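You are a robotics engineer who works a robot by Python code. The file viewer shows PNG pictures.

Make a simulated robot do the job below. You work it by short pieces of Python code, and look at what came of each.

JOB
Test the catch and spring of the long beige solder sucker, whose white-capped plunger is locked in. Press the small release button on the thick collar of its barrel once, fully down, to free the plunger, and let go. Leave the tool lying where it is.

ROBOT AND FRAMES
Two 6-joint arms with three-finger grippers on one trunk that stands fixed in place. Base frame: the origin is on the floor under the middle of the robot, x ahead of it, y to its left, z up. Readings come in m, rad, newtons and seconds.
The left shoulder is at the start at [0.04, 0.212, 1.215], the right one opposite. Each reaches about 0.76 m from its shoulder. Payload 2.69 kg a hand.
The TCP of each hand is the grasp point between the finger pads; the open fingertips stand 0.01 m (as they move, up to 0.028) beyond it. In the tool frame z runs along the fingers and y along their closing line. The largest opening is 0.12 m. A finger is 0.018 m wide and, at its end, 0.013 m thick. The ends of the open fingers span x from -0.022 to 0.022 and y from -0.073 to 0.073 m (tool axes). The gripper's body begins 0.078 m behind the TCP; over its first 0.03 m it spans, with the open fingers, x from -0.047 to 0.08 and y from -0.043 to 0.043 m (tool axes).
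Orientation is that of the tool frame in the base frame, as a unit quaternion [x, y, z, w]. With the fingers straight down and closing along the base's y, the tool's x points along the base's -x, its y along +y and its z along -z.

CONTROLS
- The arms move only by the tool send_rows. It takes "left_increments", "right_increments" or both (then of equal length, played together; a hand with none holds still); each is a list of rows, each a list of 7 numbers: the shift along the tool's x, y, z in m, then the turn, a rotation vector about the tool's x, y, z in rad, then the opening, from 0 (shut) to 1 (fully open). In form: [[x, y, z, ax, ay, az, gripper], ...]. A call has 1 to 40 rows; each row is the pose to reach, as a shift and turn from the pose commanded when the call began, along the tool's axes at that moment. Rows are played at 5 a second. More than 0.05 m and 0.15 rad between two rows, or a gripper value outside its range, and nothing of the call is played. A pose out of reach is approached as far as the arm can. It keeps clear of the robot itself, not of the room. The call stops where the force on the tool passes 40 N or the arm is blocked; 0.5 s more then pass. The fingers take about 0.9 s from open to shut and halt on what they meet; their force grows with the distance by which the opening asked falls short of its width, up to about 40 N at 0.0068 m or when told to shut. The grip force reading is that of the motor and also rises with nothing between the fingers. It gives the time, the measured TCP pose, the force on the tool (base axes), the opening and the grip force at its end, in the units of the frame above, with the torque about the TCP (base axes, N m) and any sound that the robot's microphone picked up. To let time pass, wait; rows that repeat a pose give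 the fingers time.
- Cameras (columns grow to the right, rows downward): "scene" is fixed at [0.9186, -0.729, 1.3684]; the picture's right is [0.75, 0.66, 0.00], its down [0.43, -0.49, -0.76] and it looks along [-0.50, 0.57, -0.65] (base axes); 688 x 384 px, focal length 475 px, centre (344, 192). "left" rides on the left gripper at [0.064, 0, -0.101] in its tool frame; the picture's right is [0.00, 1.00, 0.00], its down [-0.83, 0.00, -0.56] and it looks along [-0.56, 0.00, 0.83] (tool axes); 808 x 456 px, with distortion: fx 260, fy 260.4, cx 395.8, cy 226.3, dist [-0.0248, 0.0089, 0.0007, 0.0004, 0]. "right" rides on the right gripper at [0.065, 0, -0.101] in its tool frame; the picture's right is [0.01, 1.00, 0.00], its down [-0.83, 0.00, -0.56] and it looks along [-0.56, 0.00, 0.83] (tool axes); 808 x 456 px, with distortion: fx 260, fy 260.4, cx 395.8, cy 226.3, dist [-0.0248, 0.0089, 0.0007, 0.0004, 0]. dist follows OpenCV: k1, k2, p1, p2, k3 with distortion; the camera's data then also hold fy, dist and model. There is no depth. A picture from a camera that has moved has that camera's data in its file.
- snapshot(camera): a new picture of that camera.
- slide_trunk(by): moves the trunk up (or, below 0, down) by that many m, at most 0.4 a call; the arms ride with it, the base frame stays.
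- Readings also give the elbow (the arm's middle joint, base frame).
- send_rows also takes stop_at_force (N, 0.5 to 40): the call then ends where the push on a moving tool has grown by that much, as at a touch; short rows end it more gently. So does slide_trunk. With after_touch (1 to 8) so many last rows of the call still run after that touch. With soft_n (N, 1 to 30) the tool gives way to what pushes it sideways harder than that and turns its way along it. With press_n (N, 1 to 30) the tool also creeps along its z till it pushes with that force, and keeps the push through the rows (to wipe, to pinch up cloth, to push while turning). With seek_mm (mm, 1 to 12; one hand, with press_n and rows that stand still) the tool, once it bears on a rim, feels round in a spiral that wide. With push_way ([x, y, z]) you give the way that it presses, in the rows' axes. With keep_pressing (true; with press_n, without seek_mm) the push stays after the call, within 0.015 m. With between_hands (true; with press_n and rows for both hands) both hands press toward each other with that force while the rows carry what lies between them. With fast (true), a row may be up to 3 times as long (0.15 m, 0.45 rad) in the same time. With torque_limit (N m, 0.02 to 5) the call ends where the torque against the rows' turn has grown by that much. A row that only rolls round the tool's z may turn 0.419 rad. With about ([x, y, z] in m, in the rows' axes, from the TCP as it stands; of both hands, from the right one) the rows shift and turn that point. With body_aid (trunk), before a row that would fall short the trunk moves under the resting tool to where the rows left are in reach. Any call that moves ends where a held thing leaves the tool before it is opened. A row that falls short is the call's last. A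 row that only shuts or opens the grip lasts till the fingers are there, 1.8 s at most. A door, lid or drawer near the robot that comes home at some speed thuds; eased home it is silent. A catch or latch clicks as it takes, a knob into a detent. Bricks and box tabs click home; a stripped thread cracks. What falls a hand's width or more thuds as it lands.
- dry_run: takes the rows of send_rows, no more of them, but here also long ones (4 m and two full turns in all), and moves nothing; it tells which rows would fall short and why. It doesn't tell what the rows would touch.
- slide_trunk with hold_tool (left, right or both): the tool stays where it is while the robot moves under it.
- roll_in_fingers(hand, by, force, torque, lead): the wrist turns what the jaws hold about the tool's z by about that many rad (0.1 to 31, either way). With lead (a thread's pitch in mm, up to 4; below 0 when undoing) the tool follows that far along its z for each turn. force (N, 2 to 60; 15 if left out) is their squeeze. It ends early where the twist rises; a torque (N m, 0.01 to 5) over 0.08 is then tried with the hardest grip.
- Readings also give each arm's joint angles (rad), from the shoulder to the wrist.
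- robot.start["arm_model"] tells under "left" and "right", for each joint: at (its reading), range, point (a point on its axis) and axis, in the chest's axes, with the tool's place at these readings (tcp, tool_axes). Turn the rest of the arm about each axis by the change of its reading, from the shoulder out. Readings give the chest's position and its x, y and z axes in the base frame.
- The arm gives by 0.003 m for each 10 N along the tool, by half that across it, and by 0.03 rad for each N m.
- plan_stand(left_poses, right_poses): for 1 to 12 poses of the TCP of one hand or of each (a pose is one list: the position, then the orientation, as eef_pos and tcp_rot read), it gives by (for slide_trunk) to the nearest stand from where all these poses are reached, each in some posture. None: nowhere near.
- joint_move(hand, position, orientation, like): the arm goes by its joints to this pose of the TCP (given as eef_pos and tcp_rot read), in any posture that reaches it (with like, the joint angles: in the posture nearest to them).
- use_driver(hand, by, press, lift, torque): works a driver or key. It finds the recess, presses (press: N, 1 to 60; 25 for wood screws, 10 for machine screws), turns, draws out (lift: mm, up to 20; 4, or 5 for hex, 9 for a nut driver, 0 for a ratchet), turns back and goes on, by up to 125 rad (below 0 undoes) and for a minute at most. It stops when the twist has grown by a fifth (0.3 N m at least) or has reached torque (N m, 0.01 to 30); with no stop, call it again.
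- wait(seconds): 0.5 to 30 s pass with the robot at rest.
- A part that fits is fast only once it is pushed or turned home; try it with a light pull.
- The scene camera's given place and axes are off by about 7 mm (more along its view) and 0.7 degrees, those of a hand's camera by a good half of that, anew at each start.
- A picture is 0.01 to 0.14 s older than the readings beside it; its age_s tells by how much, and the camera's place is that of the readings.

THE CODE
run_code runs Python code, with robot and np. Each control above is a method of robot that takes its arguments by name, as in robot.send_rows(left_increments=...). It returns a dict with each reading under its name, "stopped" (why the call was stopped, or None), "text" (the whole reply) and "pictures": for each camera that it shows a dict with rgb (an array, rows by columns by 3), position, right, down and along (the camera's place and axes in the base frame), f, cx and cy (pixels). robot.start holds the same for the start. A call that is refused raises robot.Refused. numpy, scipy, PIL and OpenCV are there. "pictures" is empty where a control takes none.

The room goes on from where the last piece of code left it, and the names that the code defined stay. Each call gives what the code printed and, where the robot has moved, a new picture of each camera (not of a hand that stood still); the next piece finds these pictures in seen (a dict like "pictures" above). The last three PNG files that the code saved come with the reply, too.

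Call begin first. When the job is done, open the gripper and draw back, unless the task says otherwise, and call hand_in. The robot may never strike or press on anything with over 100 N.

Request:
begin()

```text
The code runs in /workdir/runs/start0.
time: 0.0
left_eef_pos: [0.5516, 0.2122, 0.974]
left_tcp_rot: [0.0, 1.0, 0.0, 0.0]
left_contact_force: [1.1, 0.2, -0.8]
left_torque: [0.03, 0.01, -0.02]
left_grip_width: 0.1198
left_grasp_force: 0.1
left_joint angles: [1.171, 0.0, 0.0, 0.799, 0.0, -1.969, 0.0]
left_elbow: [0.3223, 0.2125, 1.1261]
right_eef_pos: [0.2752, -0.4145, 0.9018]
right_tcp_rot: [0.0, 1.0, 0.0, -0.001]
right_contact_force: [-0.2, -0.9, -0.5]
right_torque: [0.0, 0.0, -0.02]
right_grip_width: 0.1201
right_grasp_force: 0.1
right_joint angles: [-0.264, 1.428, 0.0, 2.066, 1.321, -1.407, 0.497]
right_elbow: [0.0516, -0.5019, 1.1691]
trunk travel left (down, up): [-0.343, 0.155]
chest position: [-0.001, -0.0002, 1.2152]
chest axes: [[1.0, 0.0002, -0.0002], [-0.0002, 1.0, 0.0001], [0.0002, -0.0001, 1.0]]
at 0 s; pictures: scene, right, left
```

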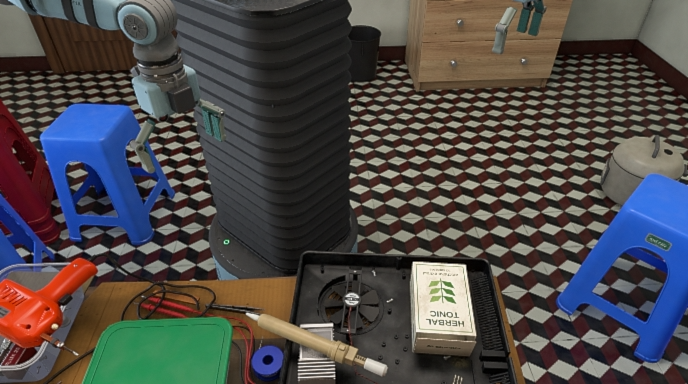

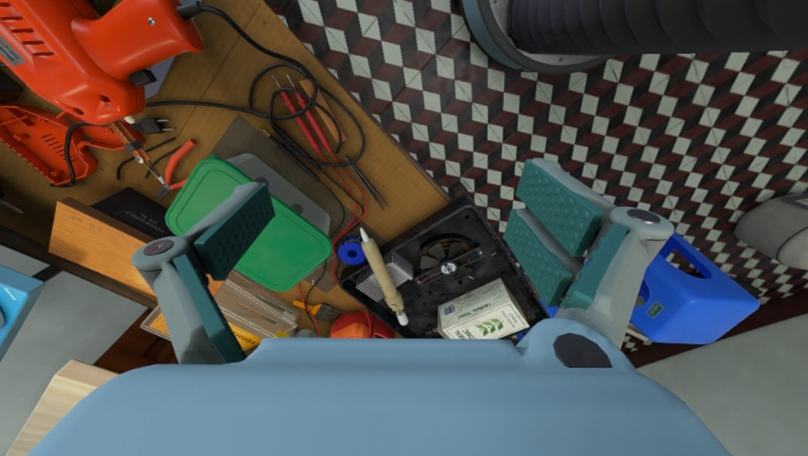

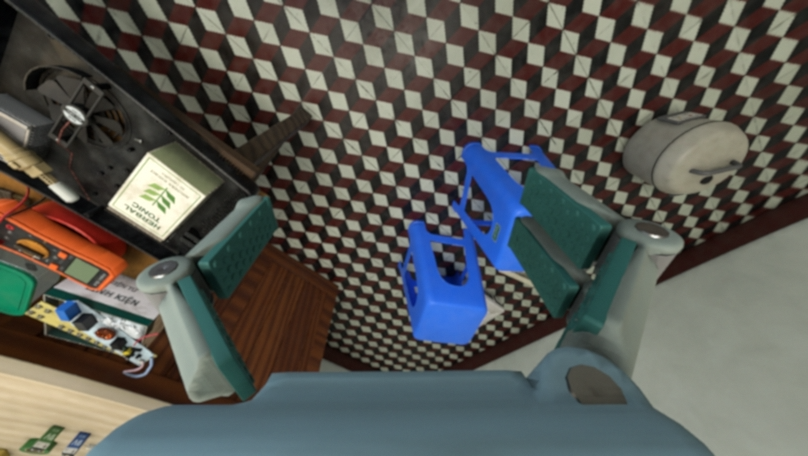

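```python
import cv2, numpy as np
from PIL import Image
s=robot.start
print(s.keys())
for k,p in s['pictures'].items():
    print(k,{a:(np.round(b,4).tolist() if a not in('rgb','model') else None) for a,b in p.items()})
print(s['arm_model'])
def crop(p,box,scale,name):
    im=Image.fromarray(np.asarray(p['rgb']).astype(np.uint8)).crop(box)
    im=im.resize((int(im.width*scale),int(im.height*scale)),Image.BICUBIC); im.save(name)
crop(s['pictures']['scene'],(220,270,420,384),5,'a.png')
crop(s['pictures']['right'],(320,200,460,340),6,'b.png')
crop(s['pictures']['left'],(0,90,140,230),6,'c.png')
```

```text
dict_keys(['stopped', 'text', 'time', 'left_eef_pos', 'left_tcp_rot', 'left_contact_force', 'left_torque', 'left_grip_width', 'left_grasp_force', 'left_joint angles', 'left_elbow', 'right_eef_pos', 'right_tcp_rot', 'right_contact_force', 'right_torque', 'right_grip_width', 'right_grasp_force', 'right_joint angles', 'right_elbow', 'trunk travel left (down, up)', 'chest position', 'chest axes', 'pictures', 'arm_model'])
scene {'position': [0.9186, -0.729, 1.3684], 'right': [0.7543, 0.6565, 0.0], 'down': [0.4269, -0.4904, -0.7598], 'along': [-0.4988, 0.5731, -0.6502], 'f': 474.9, 'cx': 344.0, 'cy': 192.0, 'age_s': 0.023, 'rgb': None}
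right {'position': [0.2095, -0.4151, 1.0021], 'right': [-0.0058, 1.0, -0.0006], 'down': [0.8323, 0.0051, 0.5542], 'along': [0.5542, 0.0027, -0.8324], 'f': 260.0, 'cx': 395.8, 'cy': 226.3, 'fy': 260.4, 'dist': [-0.0248, 0.0089, 0.0007, 0.0004, 0.0], 'model': None, 'age_s': 0.026, 'rgb': None}
left {'position': [0.488, 0.2118, 1.0747], 'right': [0.0045, 1.0, 0.0006], 'down': [0.831, -0.0041, 0.5563], 'along': [0.5563, -0.002, -0.831], 'f': 260.0, 'cx': 395.8, 'cy': 226.3, 'fy': 260.4, 'dist': [-0.0248, 0.0089, 0.0007, 0.0004, 0.0], 'model': None, 'age_s': 0.022, 'rgb': None}
{'left': {'at': [1.17094, 0.0, 0.0, 0.79866, -0.00035, -1.9696, -0.00052], 'range': [[-1.15192, 2.96706], [-0.40143, 2.56563], [0.0, 0.0], [0.03491, 2.51327], [-2.86234, 2.86234], [-2.00713, 2.00713], [-3.00197, 3.00197]], 'point': [[0.0398, 0.1476, 0.0001], [0.0398, 0.2122, 0.0001], [0.1208, 0.2122, -0.0341], [0.3206, 0.2122, -0.0884], [0.4018, 0.2122, -0.0843], [0.5515, 0.2122, -0.0212], [0.5515, 0.2122, -0.0762]], 'axis': [[0.0, -1.0, 0.0001], [0.3891, 0.0001, 0.9212], [0.0, 0.0, 0.0], [-0.0001, -1.0, 0.0002], [-0.9215, 0.0, -0.3885], [0.0001, -1.0, -0.0001], [-0.0002, -0.0001, 1.0]], 'slides': [False, False, False, False, False, False, False], 'tcp': [0.5515, 0.2122, -0.2416], 'tool_axes': [[-1.0, 0.0005, -0.0002], [0.0005, 1.0, 0.0001], [0.0002, 0.0001, -1.0]]}, 'right': {'at': [-0.26354, 1.42838, 0.0, 2.06699, 1.32104, -1.40691, 0.49742], 'range': [[-1.15192, 2.96706], [-0.40143, 2.56563], [0.0, 0.0], [0.03491, 2.51327], [-2.86234, 2.86234], [-2.00713, 2.00713], [-3.00197, 3.00197]], 'point': [[0.0398, -0.1472, 0.0001], [0.0398, -0.2119, 0.0001], [0.0365, -0.2989, -0.0119], [0.0557, -0.5021, -0.0472], [0.1338, -0.4902, -0.0665], [0.2746, -0.4136, -0.0931], [0.2745, -0.4136, -0.1481]], 'axis': [[0.0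, -1.0, 0.0001], [-0.9655, 0.0, 0.2603], [0.0, 0.0, 0.0], [0.2577, -0.1418, 0.9558], [0.8667, 0.4712, -0.1638], [0.4776, -0.8786, -0.0005], [-0.0009, 0.0001, -1.0]], 'slides': [False, False, False, False, False, False, False], 'tcp': [0.2744, -0.4136, -0.3135], 'tool_axes': [[-1.0, -0.0004, 0.0009], [-0.0004, 1.0, 0.0001], [-0.0009, 0.0001, -1.0]]}}
at 0 s; pictures: a.png, b.png, c.png
```

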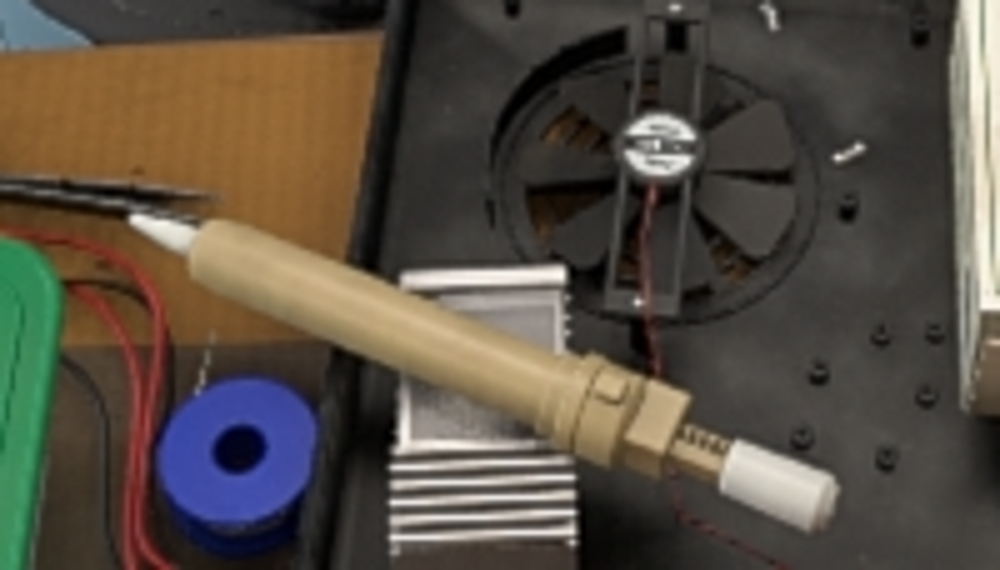

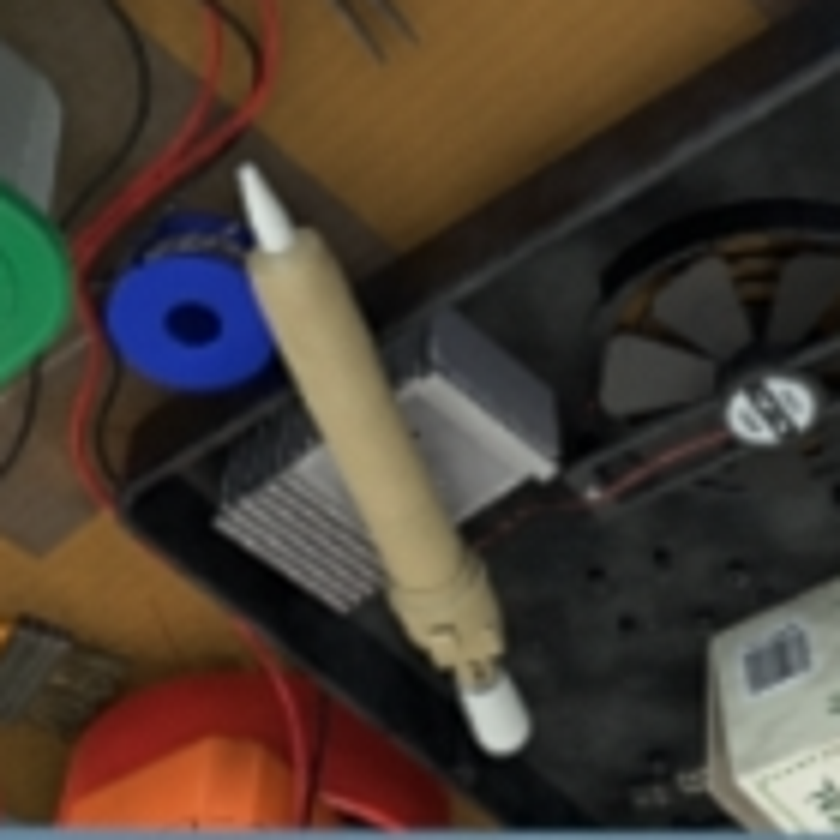

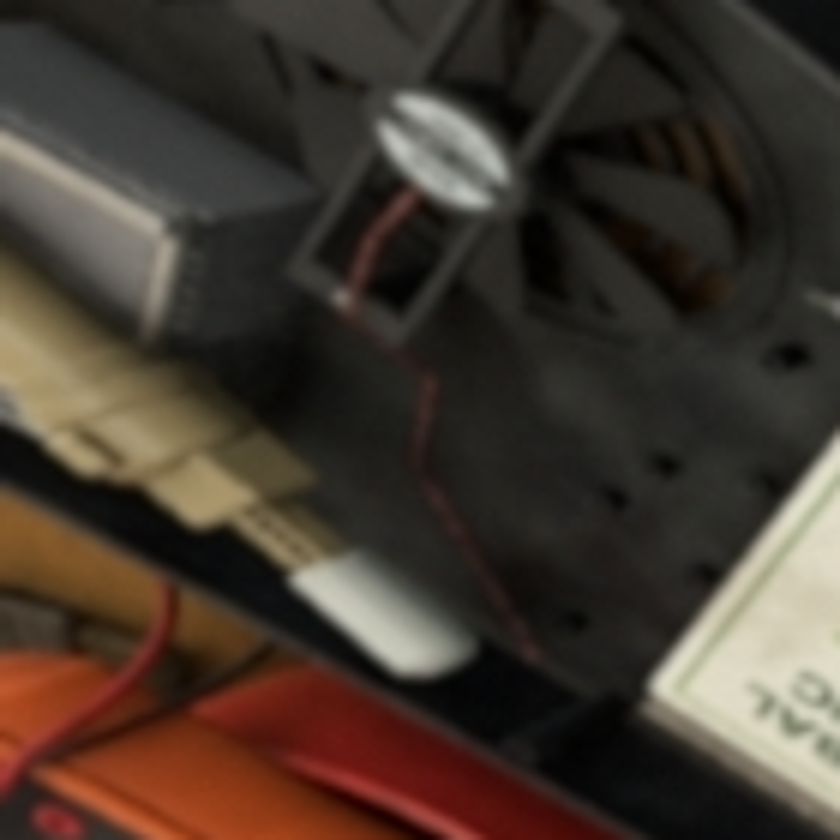

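```python
from scipy.spatial.transform import Rotation as R
def ray(p,uv):
    u,v=uv
    if 'dist' in p and p['dist'] is not None:
        K=np.array([[p['f'],0,p['cx']],[0,p.get('fy',p['f']),p['cy']],[0,0,1]])
        x,y=cv2.undistortPoints(np.array([[[u,v]]],float),K,np.array(p['dist'],float))[0,0]
    else:
        x=(u-p['cx'])/p['f'];y=(v-p['cy'])/p['f']
    d=x*np.array(p['right'])+y*np.array(p['down'])+np.array(p['along'])
    return np.array(p['position']),d/np.linalg.norm(d)
def proj(p,X):
    X=np.atleast_2d(X)-np.array(p['position'])
    c=np.stack([X@np.array(p['right']),X@np.array(p['down']),X@np.array(p['along'])],1)
    K=np.array([[p['f'],0,p['cx']],[0,p.get('fy',p['f']),p['cy']],[0,0,1]])
    d=np.array(p['dist'],float) if p.get('dist') is not None else np.zeros(5)
    return cv2.projectPoints(c,np.zeros(3),np.zeros(3),K,d)[0][:,0]
def tri(obs):
    A=np.zeros((3,3));b=np.zeros(3);rs=[]
    for p,uv in obs:
        o,d=ray(p,uv);M=np.eye(3)-np.outer(d,d);A+=M;b+=M@o;rs.append((o,d))
    X=np.linalg.solve(A,b)
    return X,[round(float(np.linalg.norm(np.cross(X-o,d))),4) for o,d in rs]
def atz(p,uv,z):
    o,d=ray(p,uv);return o+d*(z-o[2])/d[2]
P=s['pictures']
S=lambda x,y:(P['scene'],(220+x/5-.5,270+y/5-.5))
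Rr=lambda x,y:(P['right'],(320+x/6-.5,200+y/6-.5))
L=lambda x,y:(P['left'],(0+x/6-.5,90+y/6-.5))
np.set_printoptions(precision=4,suppress=True)
print('tip',tri([S(130,218),Rr(245,165)]))
print('button',tri([S(612,383),Rr(440,640),L(78,452)]))
print('cap',tri([S(825,503),Rr(500,730),L(440,660)]))
print('fan',tri([S(660,145),Rr(772,408),L(443,150)]))
print('hs corner',tri([S(565,268),Rr(555,470),L(175,225)]))
print('hs corner2',tri([S(402,272),Rr(435,375)]))
print('spool',tri([S(238,447),Rr(192,323)]))
```

```text
tip (array([ 0.45  , -0.4675,  0.647 ]), [0.0053, 0.0053])
button (array([ 0.6324, -0.4141,  0.6656]), [0.007, 0.0085, 0.0045])
cap (array([ 0.7062, -0.3922,  0.646 ]), [0.0066, 0.0084, 0.0044])
fan (array([ 0.5633, -0.3076,  0.6272]), [0.0063, 0.0073, 0.0044])
hs corner (array([ 0.5793, -0.3777,  0.6394]), [0.006, 0.0075, 0.0042])
hs corner2 (array([ 0.5352, -0.4154,  0.6368]), [0.0056, 0.0056])
spool (array([ 0.531 , -0.4932,  0.617 ]), [0.0057, 0.0057])
at 0 s; pictures: none, as the robot has not moved
```

```python
last={'r':s}
def pose(h,r=None):
    r=r or last['r']
    return np.array(r[h+'_eef_pos']),R.from_quat(r[h+'_tcp_rot'])
def frame(az,tilt,roll):
    # fingers tilted from straight down toward azimuth az; roll 0: camera on the robot side
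    R0=R.from_quat([0,1,0,0])
    return R.from_euler('z',az,degrees=True)*R.from_euler('y',-tilt,degrees=True)*R0*R.from_euler('z',roll,degrees=True)
def pl(p,r): return list(map(float,p))+list(map(float,r.as_quat()))
print(frame(-19,35,0).as_matrix())
B=np.array([0.632,-0.414,0.667])
for tilt in (15,20,25,30,35,40,45):
    for roll in (0,90,-90,170):
        r=frame(-19,tilt,roll)
        o=robot.plan_stand(right_poses=[pl(B-r.apply([0,0,0.02]),r)])
        print(tilt,roll,o.get('by'),o['text'][:150].replace('\n',' '))
print(atz(P['left'],(335,290),0.59),atz(P['left'],(255,195),0.62),atz(P['scene'],(490,260),0.62),atz(P['scene'],(300,255),0.62))
```

```text
[[-0.7745  0.3256  0.5423]
 [ 0.2667  0.9455 -0.1867]
 [-0.5736  0.     -0.8192]]
15 0 None by: None
15 90 None by: None
15 -90 None by: None
15 170 None by: None
20 0 None by: None
20 90 None by: None
20 -90 None by: None
20 170 None by: None
25 0 None by: None
25 90 None by: None
25 -90 None by: None
25 170 None by: None
30 0 -0.3 by: -0.3
30 90 -0.3 by: -0.3
30 -90 -0.3 by: -0.3
30 170 None by: None
35 0 -0.3 by: -0.3
35 90 -0.3 by: -0.3
35 -90 -0.3 by: -0.3
35 170 None by: None
40 0 -0.3 by: -0.3
40 90 -0.3 by: -0.3
40 -90 -0.3 by: -0.3
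40 170 None by: None
45 0 -0.3 by: -0.3
45 90 -0.3 by: -0.3
45 -90 -0.3 by: -0.3
45 170 None by: None
[1.0175 0.0461 0.59  ] [ 0.7172 -0.065   0.62  ] [ 0.7157 -0.0341  0.62  ] [ 0.4083 -0.2833  0.62  ]
at 0 s; pictures: scene
```

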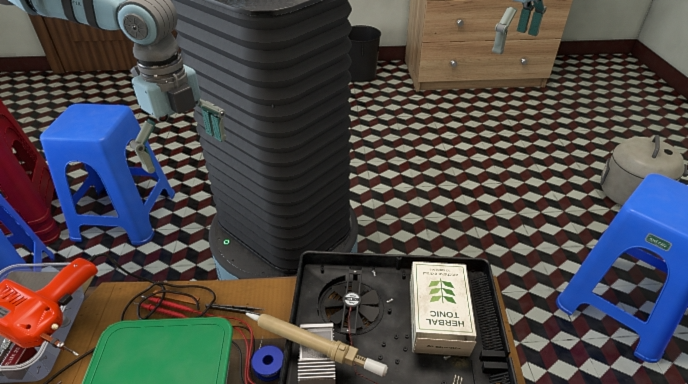

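```python
cmd={}
def rows_to(h,p1,r1,g,step=0.03,astep=0.12,hold=0,frm=None):
    p0,r0=frm or pose(h)
    d=r0.inv().apply(np.array(p1)-p0); rv=(r0.inv()*r1).as_rotvec()
    n=int(max(1,np.ceil(np.linalg.norm(d)/step),np.ceil(np.linalg.norm(rv)/astep)))
    rows=[list(map(float,np.r_[d*i/n,rv*i/n,g])) for i in range(1,n+1)]
    return rows+[rows[-1]]*hold
def show(r,h='right'):
    print('t',r['time'],'stopped',r['stopped'],'pos',r[h+'_eef_pos'],'rot',r[h+'_tcp_rot'],'F',r[h+'_contact_force'],'T',r[h+'_torque'],'w',r[h+'_grip_width'],'q',r[h+'_joint angles'],'elbow',r[h+'_elbow'])
def go(h,p1,r1,g,step=0.03,astep=0.12,hold=0,**kw):
    r=robot.send_rows(**{h+'_increments':rows_to(h,p1,r1,g,step,astep,hold)},**kw)
    last['r']=r; show(r,h); return r
r1=frame(-5,40,90)
print(robot.dry_run(right_increments=rows_to('right',[0.58,-0.41,1.06],r1,1.0))['text'])
for az in (-19,-5,5,16):
  for tilt in (35,40,45,50):
    r=frame(az,tilt,90)
    o=robot.plan_stand(right_poses=[pl(B-r.apply([0,-0.012,0.02]),r),pl(B-r.apply([0,-0.012,0.02])+[0,0,0.06],r)])
    print(az,tilt,o.get('by'))
```

```text
every row is in reach
-19 35 -0.3
-19 40 -0.3
-19 45 -0.3
-19 50 -0.3
-5 35 -0.3
-5 40 -0.3
-5 45 -0.3
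-5 50 -0.3
5 35 None
5 40 -0.3
5 45 -0.3
5 50 -0.3
16 35 None
16 40 None
16 45 -0.3
16 50 -0.3
at 0 s; pictures: scene
```

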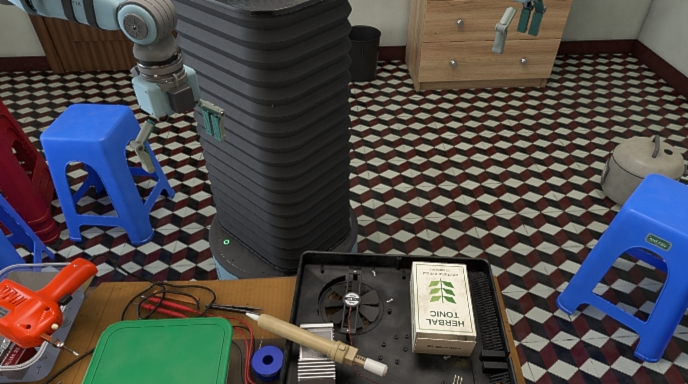

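```python
r=go('right',[0.58,-0.41,1.06],r1,1.0)
r=robot.slide_trunk(by=-0.2); last['r']=r; show(r); show(r,'left'); print(r['text'])
```

```text
t 3.6 stopped None pos [0.5788, -0.4089, 1.0607] rot [0.691, 0.638, 0.23, 0.251] F [-0.9, 0.2, -0.4] T [0.03, -0.02, 0.04] w 0.1201 q [0.895, 0.548, 0.0, 1.429, 0.485, -1.648, 1.553] elbow [0.2505, -0.3649, 1.0824]
t 6.6 stopped None pos [0.5794, -0.4094, 0.8619] rot [0.69, 0.638, 0.231, 0.253] F [0.1, -0.4, -0.6] T [-0.05, -0.04, 0.03] w 0.1201 q [0.892, 0.55, 0.0, 1.433, 0.485, -1.644, 1.555] elbow [0.2547, -0.3625, 0.8824]
t 6.6 stopped None pos [0.5513, 0.212, 0.7756] rot [0.0, 1.0, 0.0, 0.0] F [-0.3, -0.7, -0.2] T [0.0, -0.02, 0.0] w 0.1198 q [1.173, 0.0, 0.0, 0.791, 0.0, -1.963, 0.0] elbow [0.3196, 0.2143, 0.9307]
time: 6.6
left_eef_pos: [0.5513, 0.212, 0.7756]
left_tcp_rot: [0.0, 1.0, 0.0, 0.0]
left_contact_force: [-0.3, -0.7, -0.2]
left_torque: [0.0, -0.02, 0.0]
left_grip_width: 0.1198
left_grasp_force: 0.1
left_joint angles: [1.173, 0.0, 0.0, 0.791, 0.0, -1.963, 0.0]
left_elbow: [0.3196, 0.2143, 0.9307]
right_eef_pos: [0.5794, -0.4094, 0.8619]
right_tcp_rot: [0.69, 0.638, 0.231, 0.253]
right_contact_force: [0.1, -0.4, -0.6]
right_torque: [-0.05, -0.04, 0.03]
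right_grip_width: 0.1201
right_grasp_force: 0.1
right_joint angles: [0.892, 0.55, 0.0, 1.433, 0.485, -1.644, 1.555]
right_elbow: [0.2547, -0.3625, 0.8824]
trunk travel left (down, up): [-0.143, 0.355]
chest position: [-0.0009, 0.001, 1.0173]
chest axes: [[1.0, 0.0, 0.0], [0.0, 1.0, 0.0], [0.0, 0.0, 1.0]]
at 7 s; pictures: scene, right, left
```

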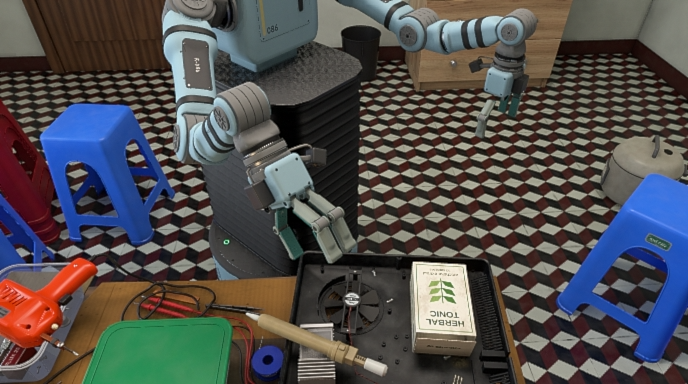

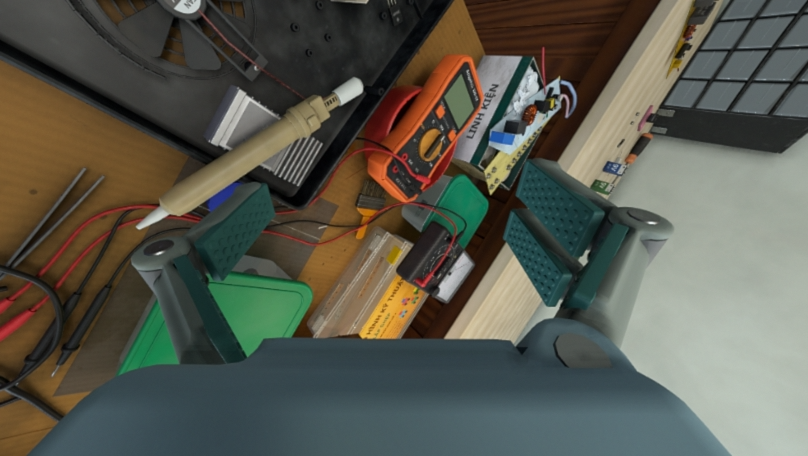

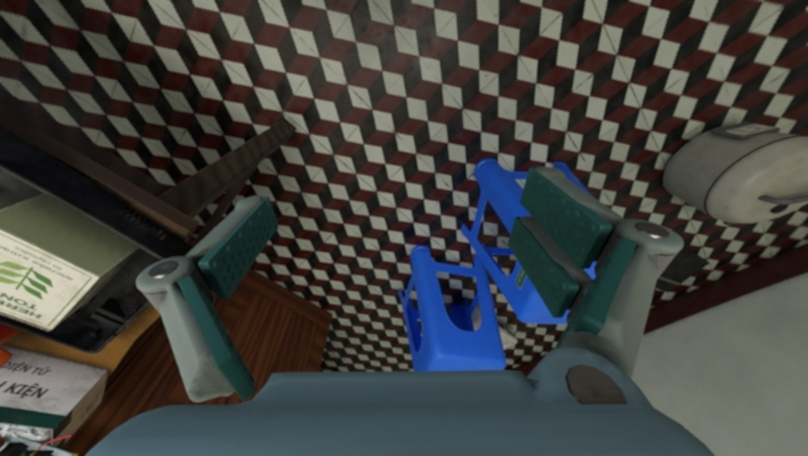

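```python
V={'v0':seen['right']}
r=go('right',[0.60,-0.41,0.86],r1,0.0,hold=3)
r=robot.slide_trunk(by=-0.1); last['r']=r; show(r); show(r,'left')
V['v1']=robot.snapshot(camera='right')['pictures']['right']
uv=proj(V['v1'],B)[0]; print(uv)
u,v=int(uv[0]),int(uv[1])
crop(V['v1'],(u-110,v-80,u+110,v+100),4.5,'a.png')
```

```text
t 7.8 stopped None pos [0.6019, -0.4093, 0.8601] rot [0.696, 0.632, 0.231, 0.25] F [0.0, 0.0, 1.1] T [-0.03, 0.01, 0.02] w 0.0003 q [0.963, 0.501, 0.0, 1.29, 0.426, -1.587, 1.511] elbow [0.2675, -0.3549, 0.8933]
t 9.5 stopped None pos [0.6016, -0.4089, 0.7598] rot [0.695, 0.633, 0.231, 0.25] F [-0.3, -0.7, 0.2] T [0.01, 0.0, 0.0] w 0.0003 q [0.965, 0.501, 0.0, 1.288, 0.424, -1.587, 1.51] elbow [0.2672, -0.3522, 0.7919]
t 9.5 stopped None pos [0.5516, 0.2121, 0.6743] rot [0.0, 1.0, 0.0, 0.0] F [0.1, 0.6, 0.4] T [0.0, -0.05, -0.01] w 0.1198 q [1.171, 0.0, 0.0, 0.796, 0.0, -1.967, 0.0] elbow [0.3202, 0.2133, 0.8286]
[348.917  158.2694]
at 10 s; pictures: scene, right, left, a.png
```

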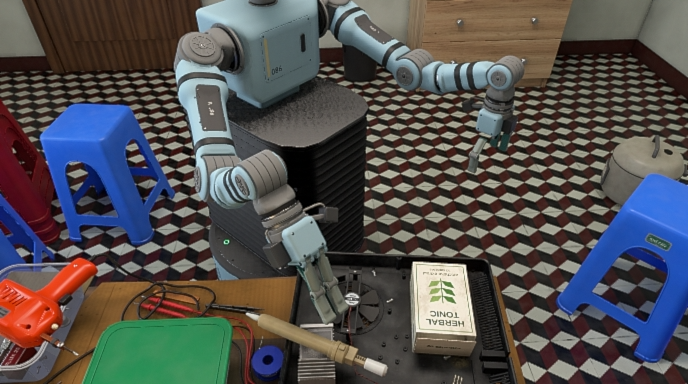

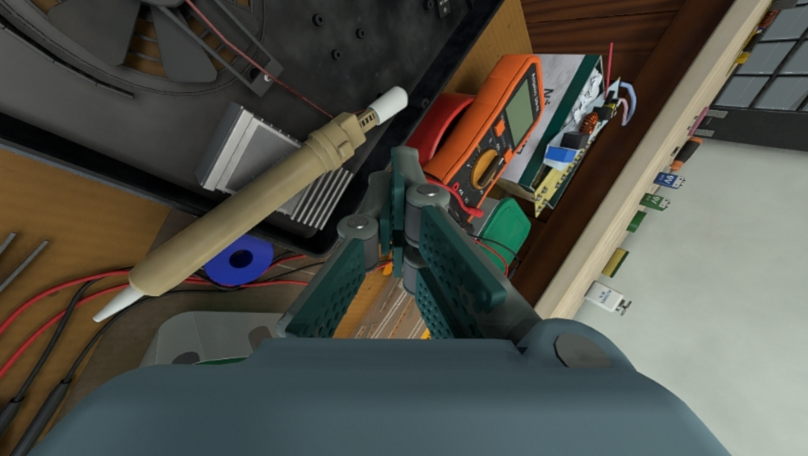

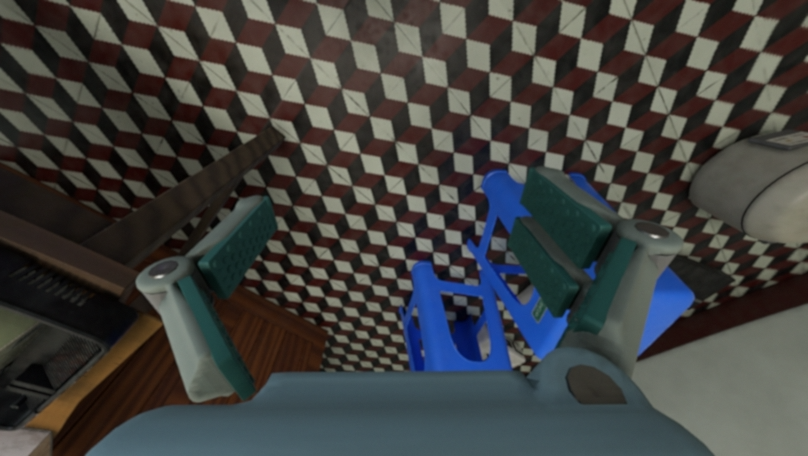

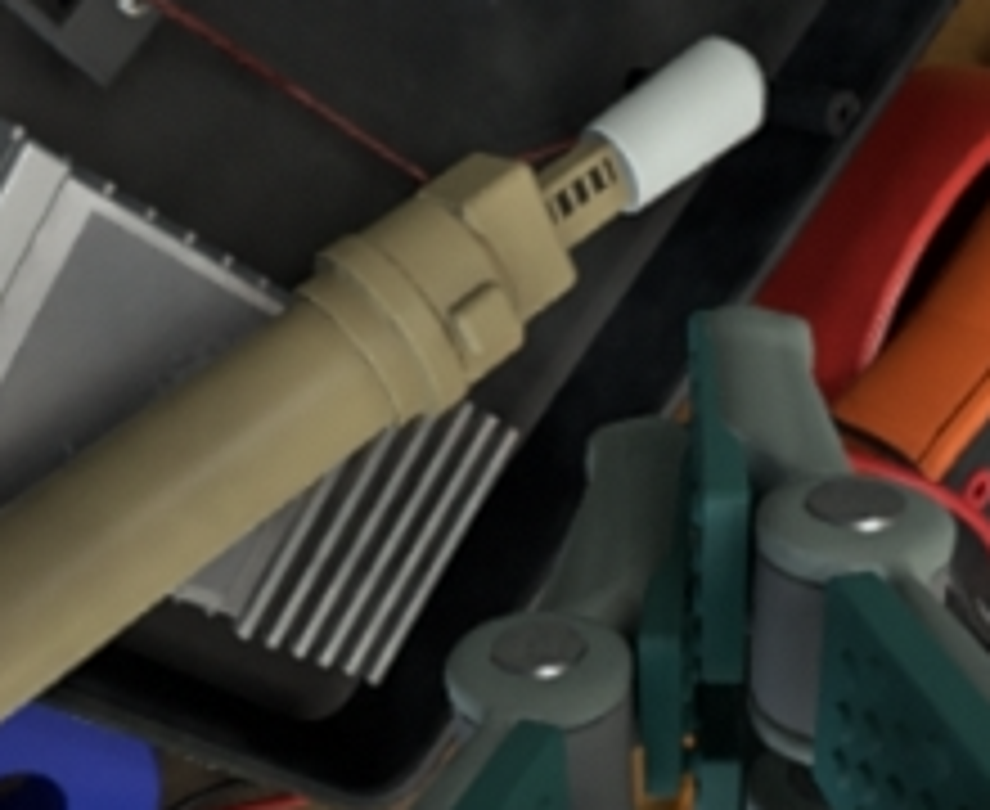

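```python
def view(name,fn=None,half=(100,80),sc=5,X=None):
    V[name]=robot.snapshot(camera='right')['pictures']['right']
    uv=proj(V[name],B if X is None else X)[0]
    u,v=int(uv[0]),int(uv[1]); box=(u-half[0],v-half[1],u+half[0],v+half[1])
    V[name]['box']=box; V[name]['sc']=sc
    print(name,uv,box,V[name]['position'])
    if fn: crop(V[name],box,sc,fn)
V['v1']['box']=(348-110,158-80,348+110,158+100); V['v1']['sc']=4.5
r=go('right',[0.655,-0.46,0.735],frame(-10,42,90),0.0,hold=2); view('v2','a.png')
r=go('right',[0.62,-0.385,0.725],frame(-10,42,90),0.0,hold=2); view('v3','b.png')
```

```text
t 10.9 stopped None pos [0.653, -0.4588, 0.7332] rot [0.715, 0.6, 0.23, 0.276] F [0.6, 0.4, 0.3] T [0.02, 0.0, 0.01] w 0.0003 q [1.175, 0.466, 0.0, 0.717, 0.325, -1.201, 1.374] elbow [0.2919, -0.3451, 0.8424]
v2 [256.18   111.7791] (156, 31, 356, 191) [ 0.5977 -0.3843  0.8081]
t 12.1 stopped None pos [0.6229, -0.3873, 0.7254] rot [0.714, 0.6, 0.23, 0.277] F [-0.5, -0.4, 0.4] T [-0.03, -0.02, 0.05] w 0.0003 q [0.906, 0.391, 0.0, 1.272, 0.267, -1.457, 1.599] elbow [0.2717, -0.3234, 0.7724]
v3 [352.7604 208.749 ] (252, 128, 452, 288) [ 0.5664 -0.3113  0.8009]
at 12 s; pictures: scene, right, a.png, b.png
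```

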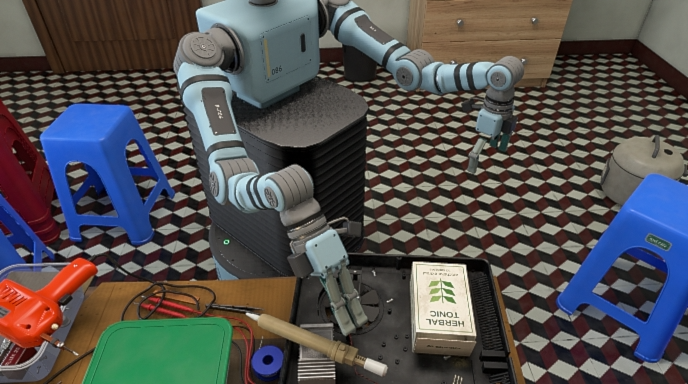

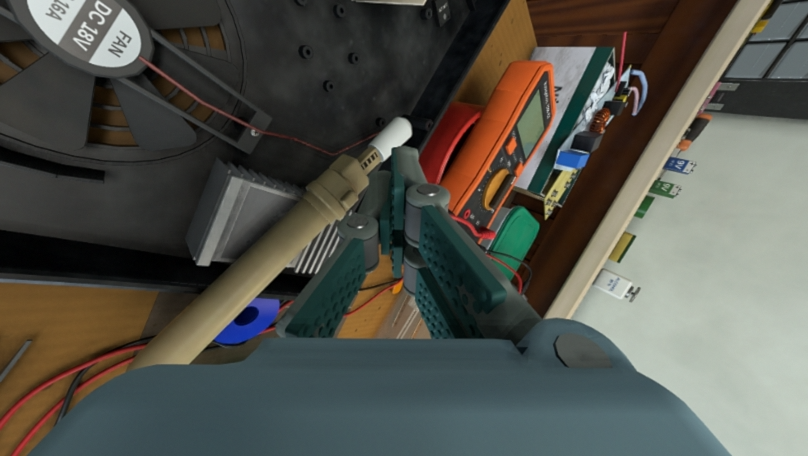

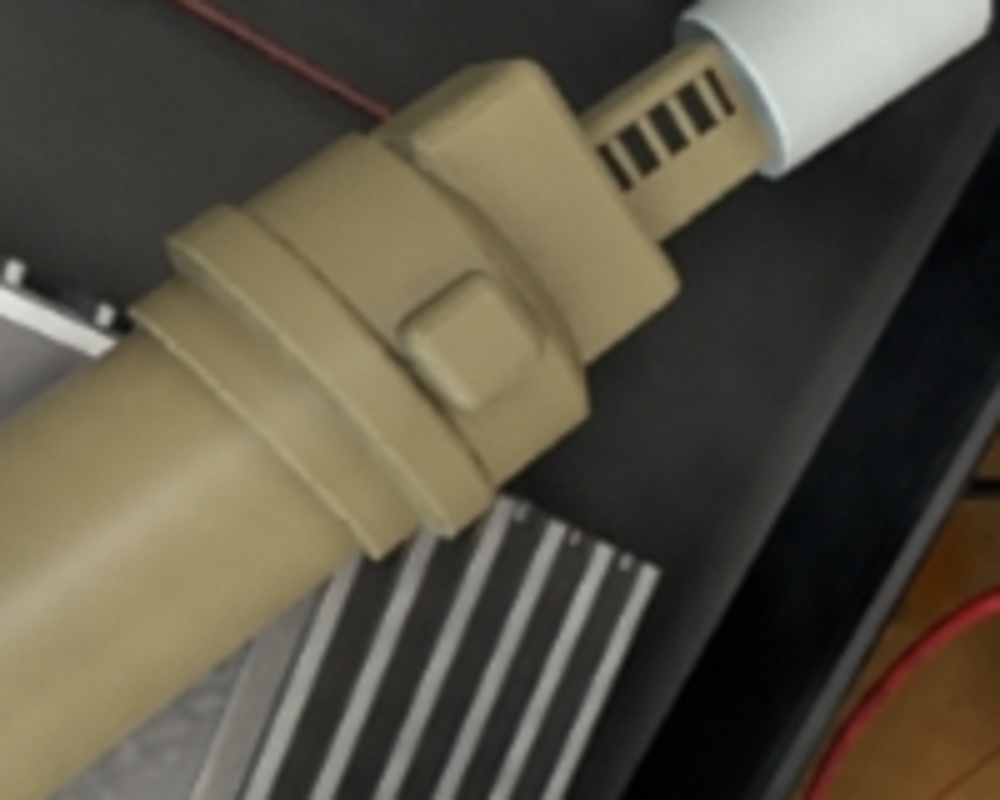

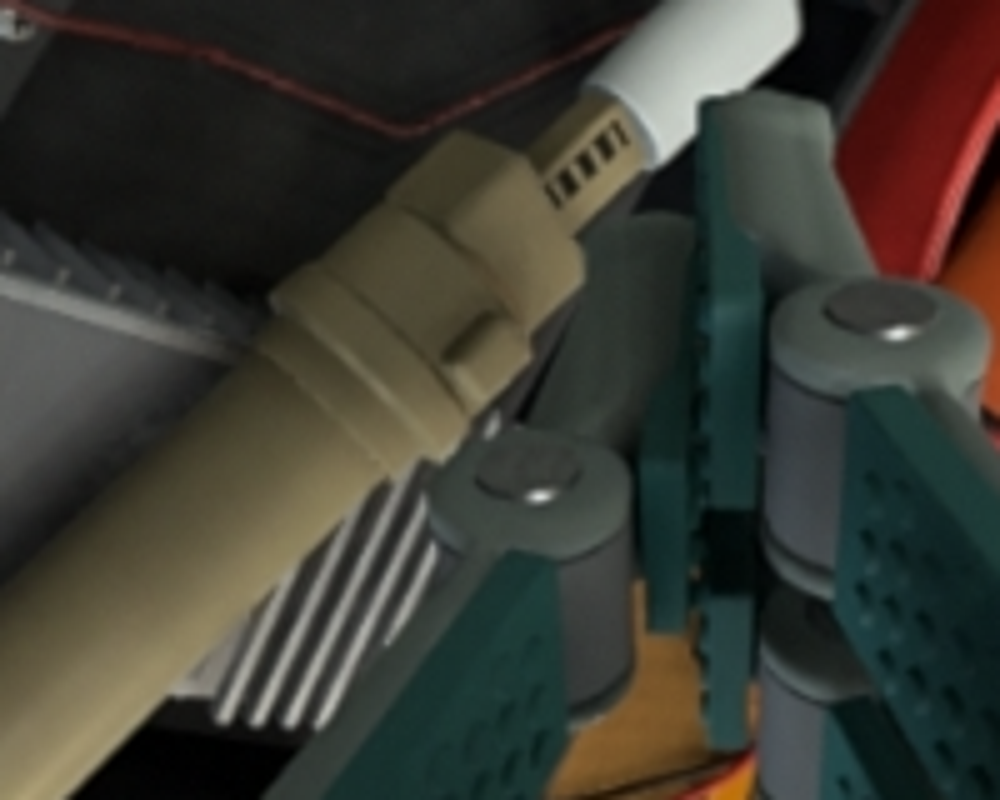

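```python
def O(n,x,y):
    p=V[n]; return (p,(p['box'][0]+x/p['sc']-.5,p['box'][1]+y/p['sc']-.5))
print('btn',tri([O('v1',487,322),O('v2',478,338),O('v3',495,358)]))
for a,b,c in zip([(552,212),(566,201),(583,189),(599,176),(611,169)],[(612,168),(638,150),(665,130),(696,108),(719,92)],[(553,197),(570,183),(589,163),(607,145),(622,133)]):
    print('stripe',tri([O('v1',*a),O('v2',*b),O('v3',*c)]))
print('fin',tri([O('v1',515,430),O('v2',657,570)]))
print('blockR',tri([O('v1',577,275),O('v2',680,288),O('v3',584,272)]))
print('blockL',tri([O('v1',524,165),O('v2',535,65),O('v3',525,158)]))
print('tip',tri([(V['v0'],(138,227)),(V['v1'],(95,319))]))
p1=[0.62,-0.40,0.78]
print(robot.dry_run(right_increments=rows_to('right',p1,frame(-10,42,0),0.0))['text'])
```

```text
btn (array([ 0.6335, -0.4085,  0.6632]), [0.0007, 0.0003, 0.0007])
stripe (array([ 0.6573, -0.3991,  0.6486]), [0.0008, 0.0008, 0.0004])
stripe (array([ 0.6604, -0.398 ,  0.6489]), [0.001, 0.0009, 0.0005])
stripe (array([ 0.6644, -0.3968,  0.6486]), [0.0009, 0.0011, 0.0006])
stripe (array([ 0.6686, -0.3956,  0.6482]), [0.001, 0.001, 0.0005])
stripe (array([ 0.6715, -0.3947,  0.6485]), [0.0009, 0.0008, 0.0005])
fin (array([ 0.6508, -0.4451,  0.6311]), [0.0007, 0.0007])
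blockR (array([ 0.6583, -0.4106,  0.6521]), [0.0013, 0.0008, 0.0005])
blockL (array([ 0.6518, -0.3894,  0.6519]), [0.0011, 0.0006, 0.0008])
tip (array([ 0.4544, -0.463 ,  0.6466]), [0.0001, 0.0001])
every row is in reach
at 12 s; pictures: scene
```

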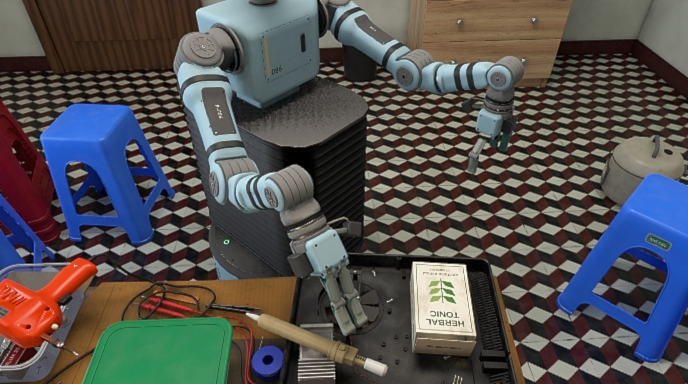

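```python
B=np.array([0.6335,-0.4085,0.663])
r=go('right',[0.62,-0.39,0.78],frame(-10,42,90),0.0)
r=go('right',[0.63,-0.40,0.78],frame(-10,42,0),0.0)
print(robot.dry_run(right_increments=rows_to('right',[0.63,-0.38,0.78],frame(-10,42,-90),0.0))['text'])
r=go('right',[0.63,-0.38,0.78],frame(-10,42,-90),0.0)
r=go('right',[0.655,-0.37,0.735],frame(-10,42,-90),0.0,hold=2); view('v4','a.png')
r=go('right',[0.62,-0.42,0.73],frame(-10,42,-90),0.0,hold=2); view('v5','b.png')
```

```text
t 13.0 stopped None pos [0.62, -0.3884, 0.7825] rot [0.716, 0.6, 0.23, 0.272] F [0.4, 0.8, -0.3] T [-0.01, 0.02, 0.03] w 0.0003 q [1.03, 0.401, 0.0, 1.283, 0.269, -1.599, 1.588] elbow [0.2863, -0.3252, 0.8018]
t 16.2 stopped None pos [0.6294, -0.4026, 0.7782] rot [0.082, 0.93, -0.029, 0.358] F [0.4, -0.2, -0.7] T [0.01, -0.01, -0.01] w 0.0003 q [1.058, 0.415, 0.0, 1.189, 0.279, -1.531, -0.016] elbow [0.2868, -0.3306, 0.812]
every row is in reach
t 19.3 stopped None pos [0.6297, -0.3793, 0.7813] rot [-0.601, 0.714, -0.277, 0.229] F [0.8, 0.6, 0.1] T [0.02, -0.02, 0.02] w 0.0003 q [1.049, 0.36, 0.0, 1.241, 0.22, -1.567, -1.56] elbow [0.2914, -0.3154, 0.8008]
t 20.2 stopped None pos [0.6539, -0.3713, 0.7342] rot [-0.6, 0.716, -0.273, 0.228] F [-0.6, 0.4, 0.3] T [0.0, -0.02, 0.02] w 0.0003 q [1.044, 0.311, 0.0, 1.051, 0.182, -1.381, -1.573] elbow [0.294, -0.3027, 0.7982]
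v4 [507.764  112.4409] (407, 32, 607, 192) [ 0.5772 -0.424   0.8108]
t 21.2 stopped None pos [0.6204, -0.4206, 0.7291] rot [-0.598, 0.716, -0.273, 0.232] F [0.5, 1.0, -0.5] T [0.0, 0.02, 0.0] w 0.0003 q [0.935, 0.468, 0.0, 1.189, 0.349, -1.419, -1.59] elbow [0.2631, -0.3414, 0.7834]
v5 [451.0993 191.8628] (351, 111, 551, 271) [ 0.5433 -0.4724  0.8045]
at 21 s; pictures: scene, right, a.png, b.png
```

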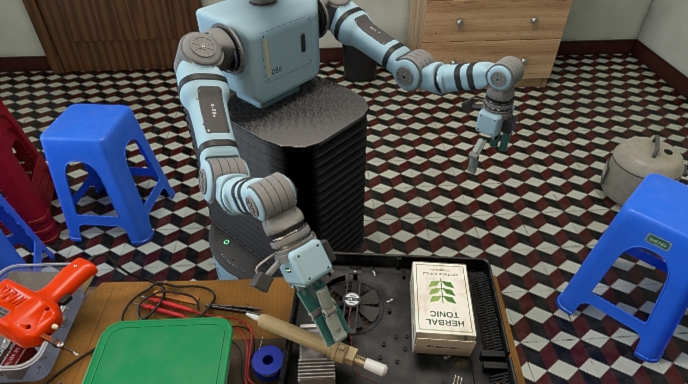

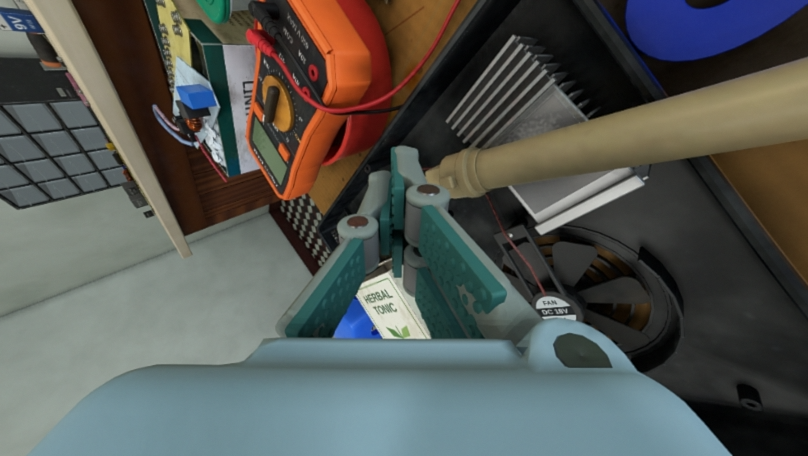

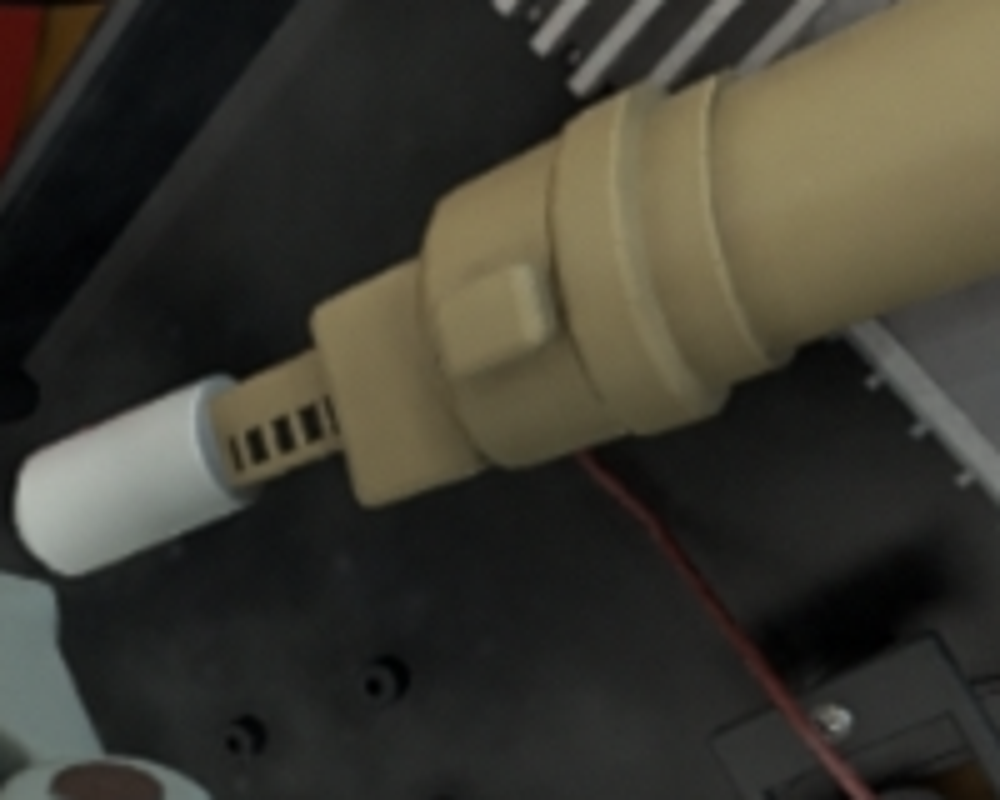

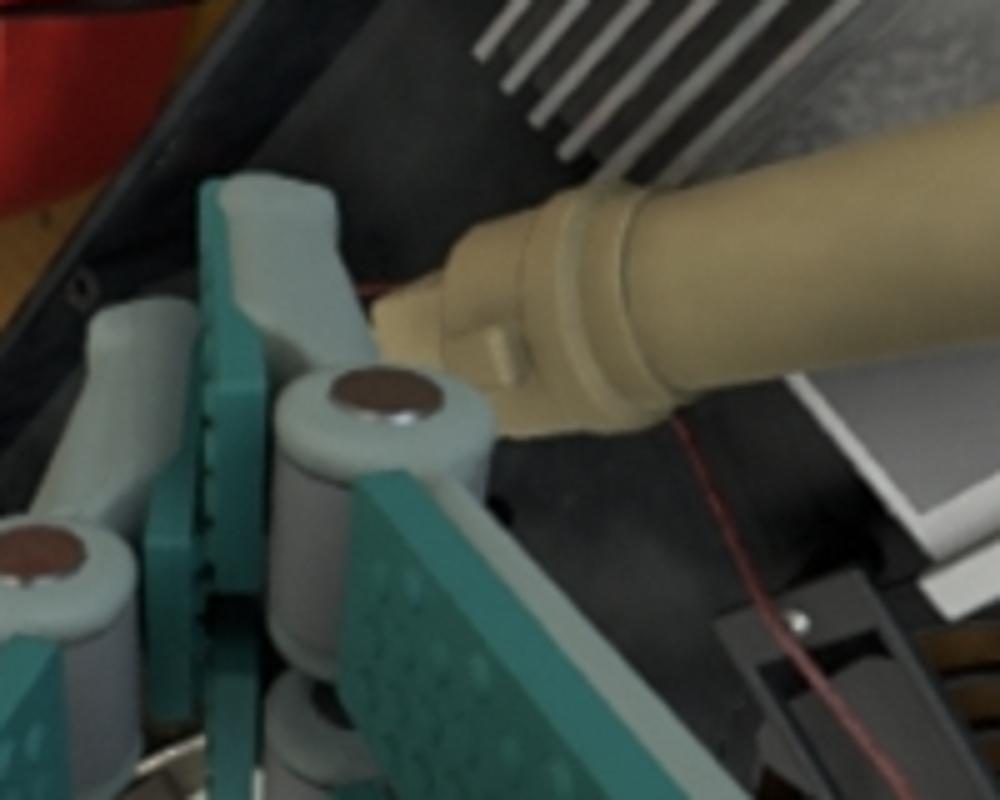

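```python
from scipy.optimize import least_squares
V['s']=P['right']
names=['s','v0','v1','v2','v3','v4','v5']
sift=cv2.SIFT_create(nfeatures=4000,contrastThreshold=0.02)
feat={}
for n in names:
    g=cv2.cvtColor(np.asarray(V[n]['rgb']).astype(np.uint8),cv2.COLOR_RGB2GRAY)
    g=cv2.resize(g,None,fx=2,fy=2,interpolation=cv2.INTER_CUBIC)
    m=np.full(g.shape,255,np.uint8); m[2*335:]=0
    k,d=sift.detectAndCompute(g,m)
    feat[n]=(np.array([(np.array(a.pt)+.5)/2-.5 for a in k]),d)
bf=cv2.BFMatcher()
def camrays(p,uvs):
    K=np.array([[p['f'],0,p['cx']],[0,p['fy'],p['cy']],[0,0,1]])
    x=cv2.undistortPoints(np.array(uvs,float).reshape(-1,1,2),K,np.array(p['dist'],float))[:,0]
    d=np.c_[x,np.ones(len(x))]; return d/np.linalg.norm(d,axis=1)[:,None]
def Rc(p): return np.stack([p['right'],p['down'],p['along']],1)
pairs=[]
for i,a in enumerate(names):
    for b in names[i+1:]:
        ms=[m for m,n in bf.knnMatch(feat[a][1],feat[b][1],k=2) if m.distance<0.75*n.distance]
        ua=feat[a][0][[m.queryIdx for m in ms]];ub=feat[b][0][[m.trainIdx for m in ms]]
        keep=[]
        for j in range(len(ms)):
            if np.linalg.norm(ua[j]-ub[j])<3: continue
            X,e=tri([(V[a],ua[j]),(V[b],ub[j])])
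            dist=np.linalg.norm(X-V[a]['position'])
            if 0.5<X[2]<0.8 and 0.1<dist<0.6 and e[0]<0.008: keep.append(j)
        print(a,b,len(ms),len(keep))
        if keep: pairs.append((a,b,camrays(V[a],ua[keep]),camrays(V[b],ub[keep])))
def corr(p,x):
    q=dict(p); M=Rc(p); M2=M@R.from_rotvec(x[3:6]).as_matrix()
    q['position']=np.array(p['position'])+M@x[:3]; q['right'],q['down'],q['along']=M2.T; return q
def res(x):
    out=[]
    for a,b,da,db in pairs:
        A=corr(V[a],x);Bq=corr(V[b],x)
        wa=da@Rc(A).T; wb=db@Rc(Bq).T; t=Bq['position']-A['position']; t=t/np.linalg.norm(t)
        na=np.cross(t,wa); nb=np.cross(t,wb)
        out.append(260*np.sum(na*wb,1)/np.sqrt(np.sum(na**2,1)+np.sum(nb**2,1)))
    return np.r_[np.concatenate(out),x[:3]/0.004,x[3:]/0.007]
f=least_squares(res,np.zeros(6),loss='cauchy',f_scale=0.7,x_scale=0.003); xc=f.x
print(xc,np.median(abs(res(np.zeros(6)))),np.median(abs(res(xc))))
def OC(n,x,y):
    p,uv=O(n,x,y); return corr(p,xc),uv
bo=[('v1',487,322),('v2',478,338),('v3',495,358),('v4',482,318),('v5',468,360)]
print('btn raw',tri([O(*a) for a in bo])); print('btn',tri([OC(*a) for a in bo]))
so=[('v1',583,189),('v2',665,130),('v3',589,163),('v4',285,434)]
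print('stripe raw',tri([O(*a) for a in so])); print('stripe',tri([OC(*a) for a in so]))
print('blockR',tri([OC('v1',577,275),OC('v2',680,288),OC('v3',584,272),OC('v4',316,318)]))
print('blockL',tri([OC('v1',524,165),OC('v2',535,65),OC('v3',525,158),OC('v4',368,503)]))
print('fin',tri([OC('v1',515,430),OC('v2',657,570),OC('v5',480,57)]))
```

```text
s v0 73 5
s v1 43 0
s v2 72 1
s v3 38 1
s v4 47 1
s v5 45 1
v0 v1 265 163
v0 v2 120 56
v0 v3 171 50
v0 v4 94 23
v0 v5 64 12
v1 v2 419 189
v1 v3 382 148
v1 v4 74 39
v1 v5 47 9
v2 v3 327 103
v2 v4 106 51
v2 v5 87 32
v3 v4 55 22
v3 v5 45 6
v4 v5 352 128
[ 0.002   0.0068 -0.0046 -0.004  -0.0046  0.0088] 0.5344776791467709 0.3128599318035138
btn raw (array([ 0.6378, -0.4127,  0.6571]), [0.0026, 0.004, 0.0007, 0.0042, 0.0041])
btn (array([ 0.6293, -0.4111,  0.671 ]), [0.0009, 0.0004, 0.0005, 0.0008, 0.0015])
stripe raw (array([ 0.6707, -0.4008,  0.6388]), [0.002, 0.0035, 0.0016, 0.0035])
stripe (array([ 0.6603, -0.3998,  0.6555]), [0.0006, 0.0006, 0.0001, 0.0001])
blockR (array([ 0.6536, -0.4132,  0.6597]), [0.0009, 0.0006, 0.0008, 0.0001])
blockL (array([ 0.6474, -0.392 ,  0.6594]), [0.0005, 0.0004, 0.0004, 0.0003])
fin (array([ 0.6435, -0.4447,  0.6451]), [0.0007, 0.0008, 0.0003])
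at 21 s; pictures: none, as the robot has not moved
```

```python
r=go('right',[0.60,-0.40,0.79],frame(-10,42,-90),0.0)
r=go('right',[0.58,-0.40,0.80],frame(-10,30,0),1.0)
for nm,p1,rr in [('v6',[0.50,-0.40,0.77],frame(0,0,0)),('v7',[0.52,-0.33,0.77],frame(-45,5,0)),('v8',[0.53,-0.42,0.77],frame(25,10,20)),('v9',[0.56,-0.41,0.78],frame(-10,15,90))]:
    t=robot.dry_run(right_increments=rows_to('right',p1,rr,1.0))['text']; print(nm,t)
    if 'every row is in reach' in t:
        r=go('right',p1,rr,1.0,hold=2); view(nm,nm+'.png',half=(70,56),sc=6)
```

```text
t 22.3 stopped None pos [0.5995, -0.3977, 0.7915] rot [-0.599, 0.715, -0.277, 0.232] F [0.1, 0.9, 0.7] T [-0.01, -0.03, -0.03] w 0.0003 q [0.988, 0.457, 0.0, 1.396, 0.326, -1.66, -1.531] elbow [0.2729, -0.3404, 0.7957]
t 25.4 stopped None pos [0.58, -0.4007, 0.7986] rot [0.084, 0.963, -0.022, 0.255] F [-0.1, 0.0, 0.1] T [-0.04, 0.0, -0.02] w 0.1192 q [1.155, 0.433, 0.0, 1.21, 0.272, -1.868, -0.031] elbow [0.2944, -0.3339, 0.8355]
v6 right hand would fall short: row 2, 3, 4, 5 (row 2: joint 5 at its end (1 is at the shoulder); short by 0.005 m and 0.035 rad; the last pose is in reach with the trunk moved by 0.15 m; with body_aid the robot looks for a place from which the rows are in reach)
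v7 right hand would fall short: row 3, 4, 5, 6, 7 (row 3: joint 5 at its end (1 is at the shoulder); short by 0.011 m and 0.087 rad; the last pose is in reach with the trunk moved by 0.15 m; with body_aid the robot looks for a place from which the rows are in reach)
v8 every row is in reach
t 26.9 stopped None pos [0.5322, -0.4211, 0.7705] rot [-0.046, 0.995, 0.034, 0.08] F [-0.6, 0.0, -0.4] T [0.0, 0.0, 0.01] w 0.1192 q [1.333, 0.483, 0.0, 0.775, 0.274, -2.011, -0.426] elbow [0.2997, -0.3485, 0.8817]
v8 [391.9729 225.3143] (321, 169, 461, 281) [ 0.4527 -0.434   0.8588]
v9 every row is in reach
t 30.7 stopped None pos [0.5591, -0.4095, 0.7784] rot [0.761, 0.635, 0.083, 0.103] F [0.0, 0.4, -0.2] T [0.03, -0.01, -0.02] w 0.1192 q [1.295, 0.414, 0.0, 0.902, 0.173, -1.951, 1.45] elbow [0.3057, -0.3291, 0.8675]
v9 [443.8289 124.4591] (373, 68, 513, 180) [ 0.5435 -0.3403  0.8765]
at 31 s; pictures: scene, right, v8.png, v9.png
```

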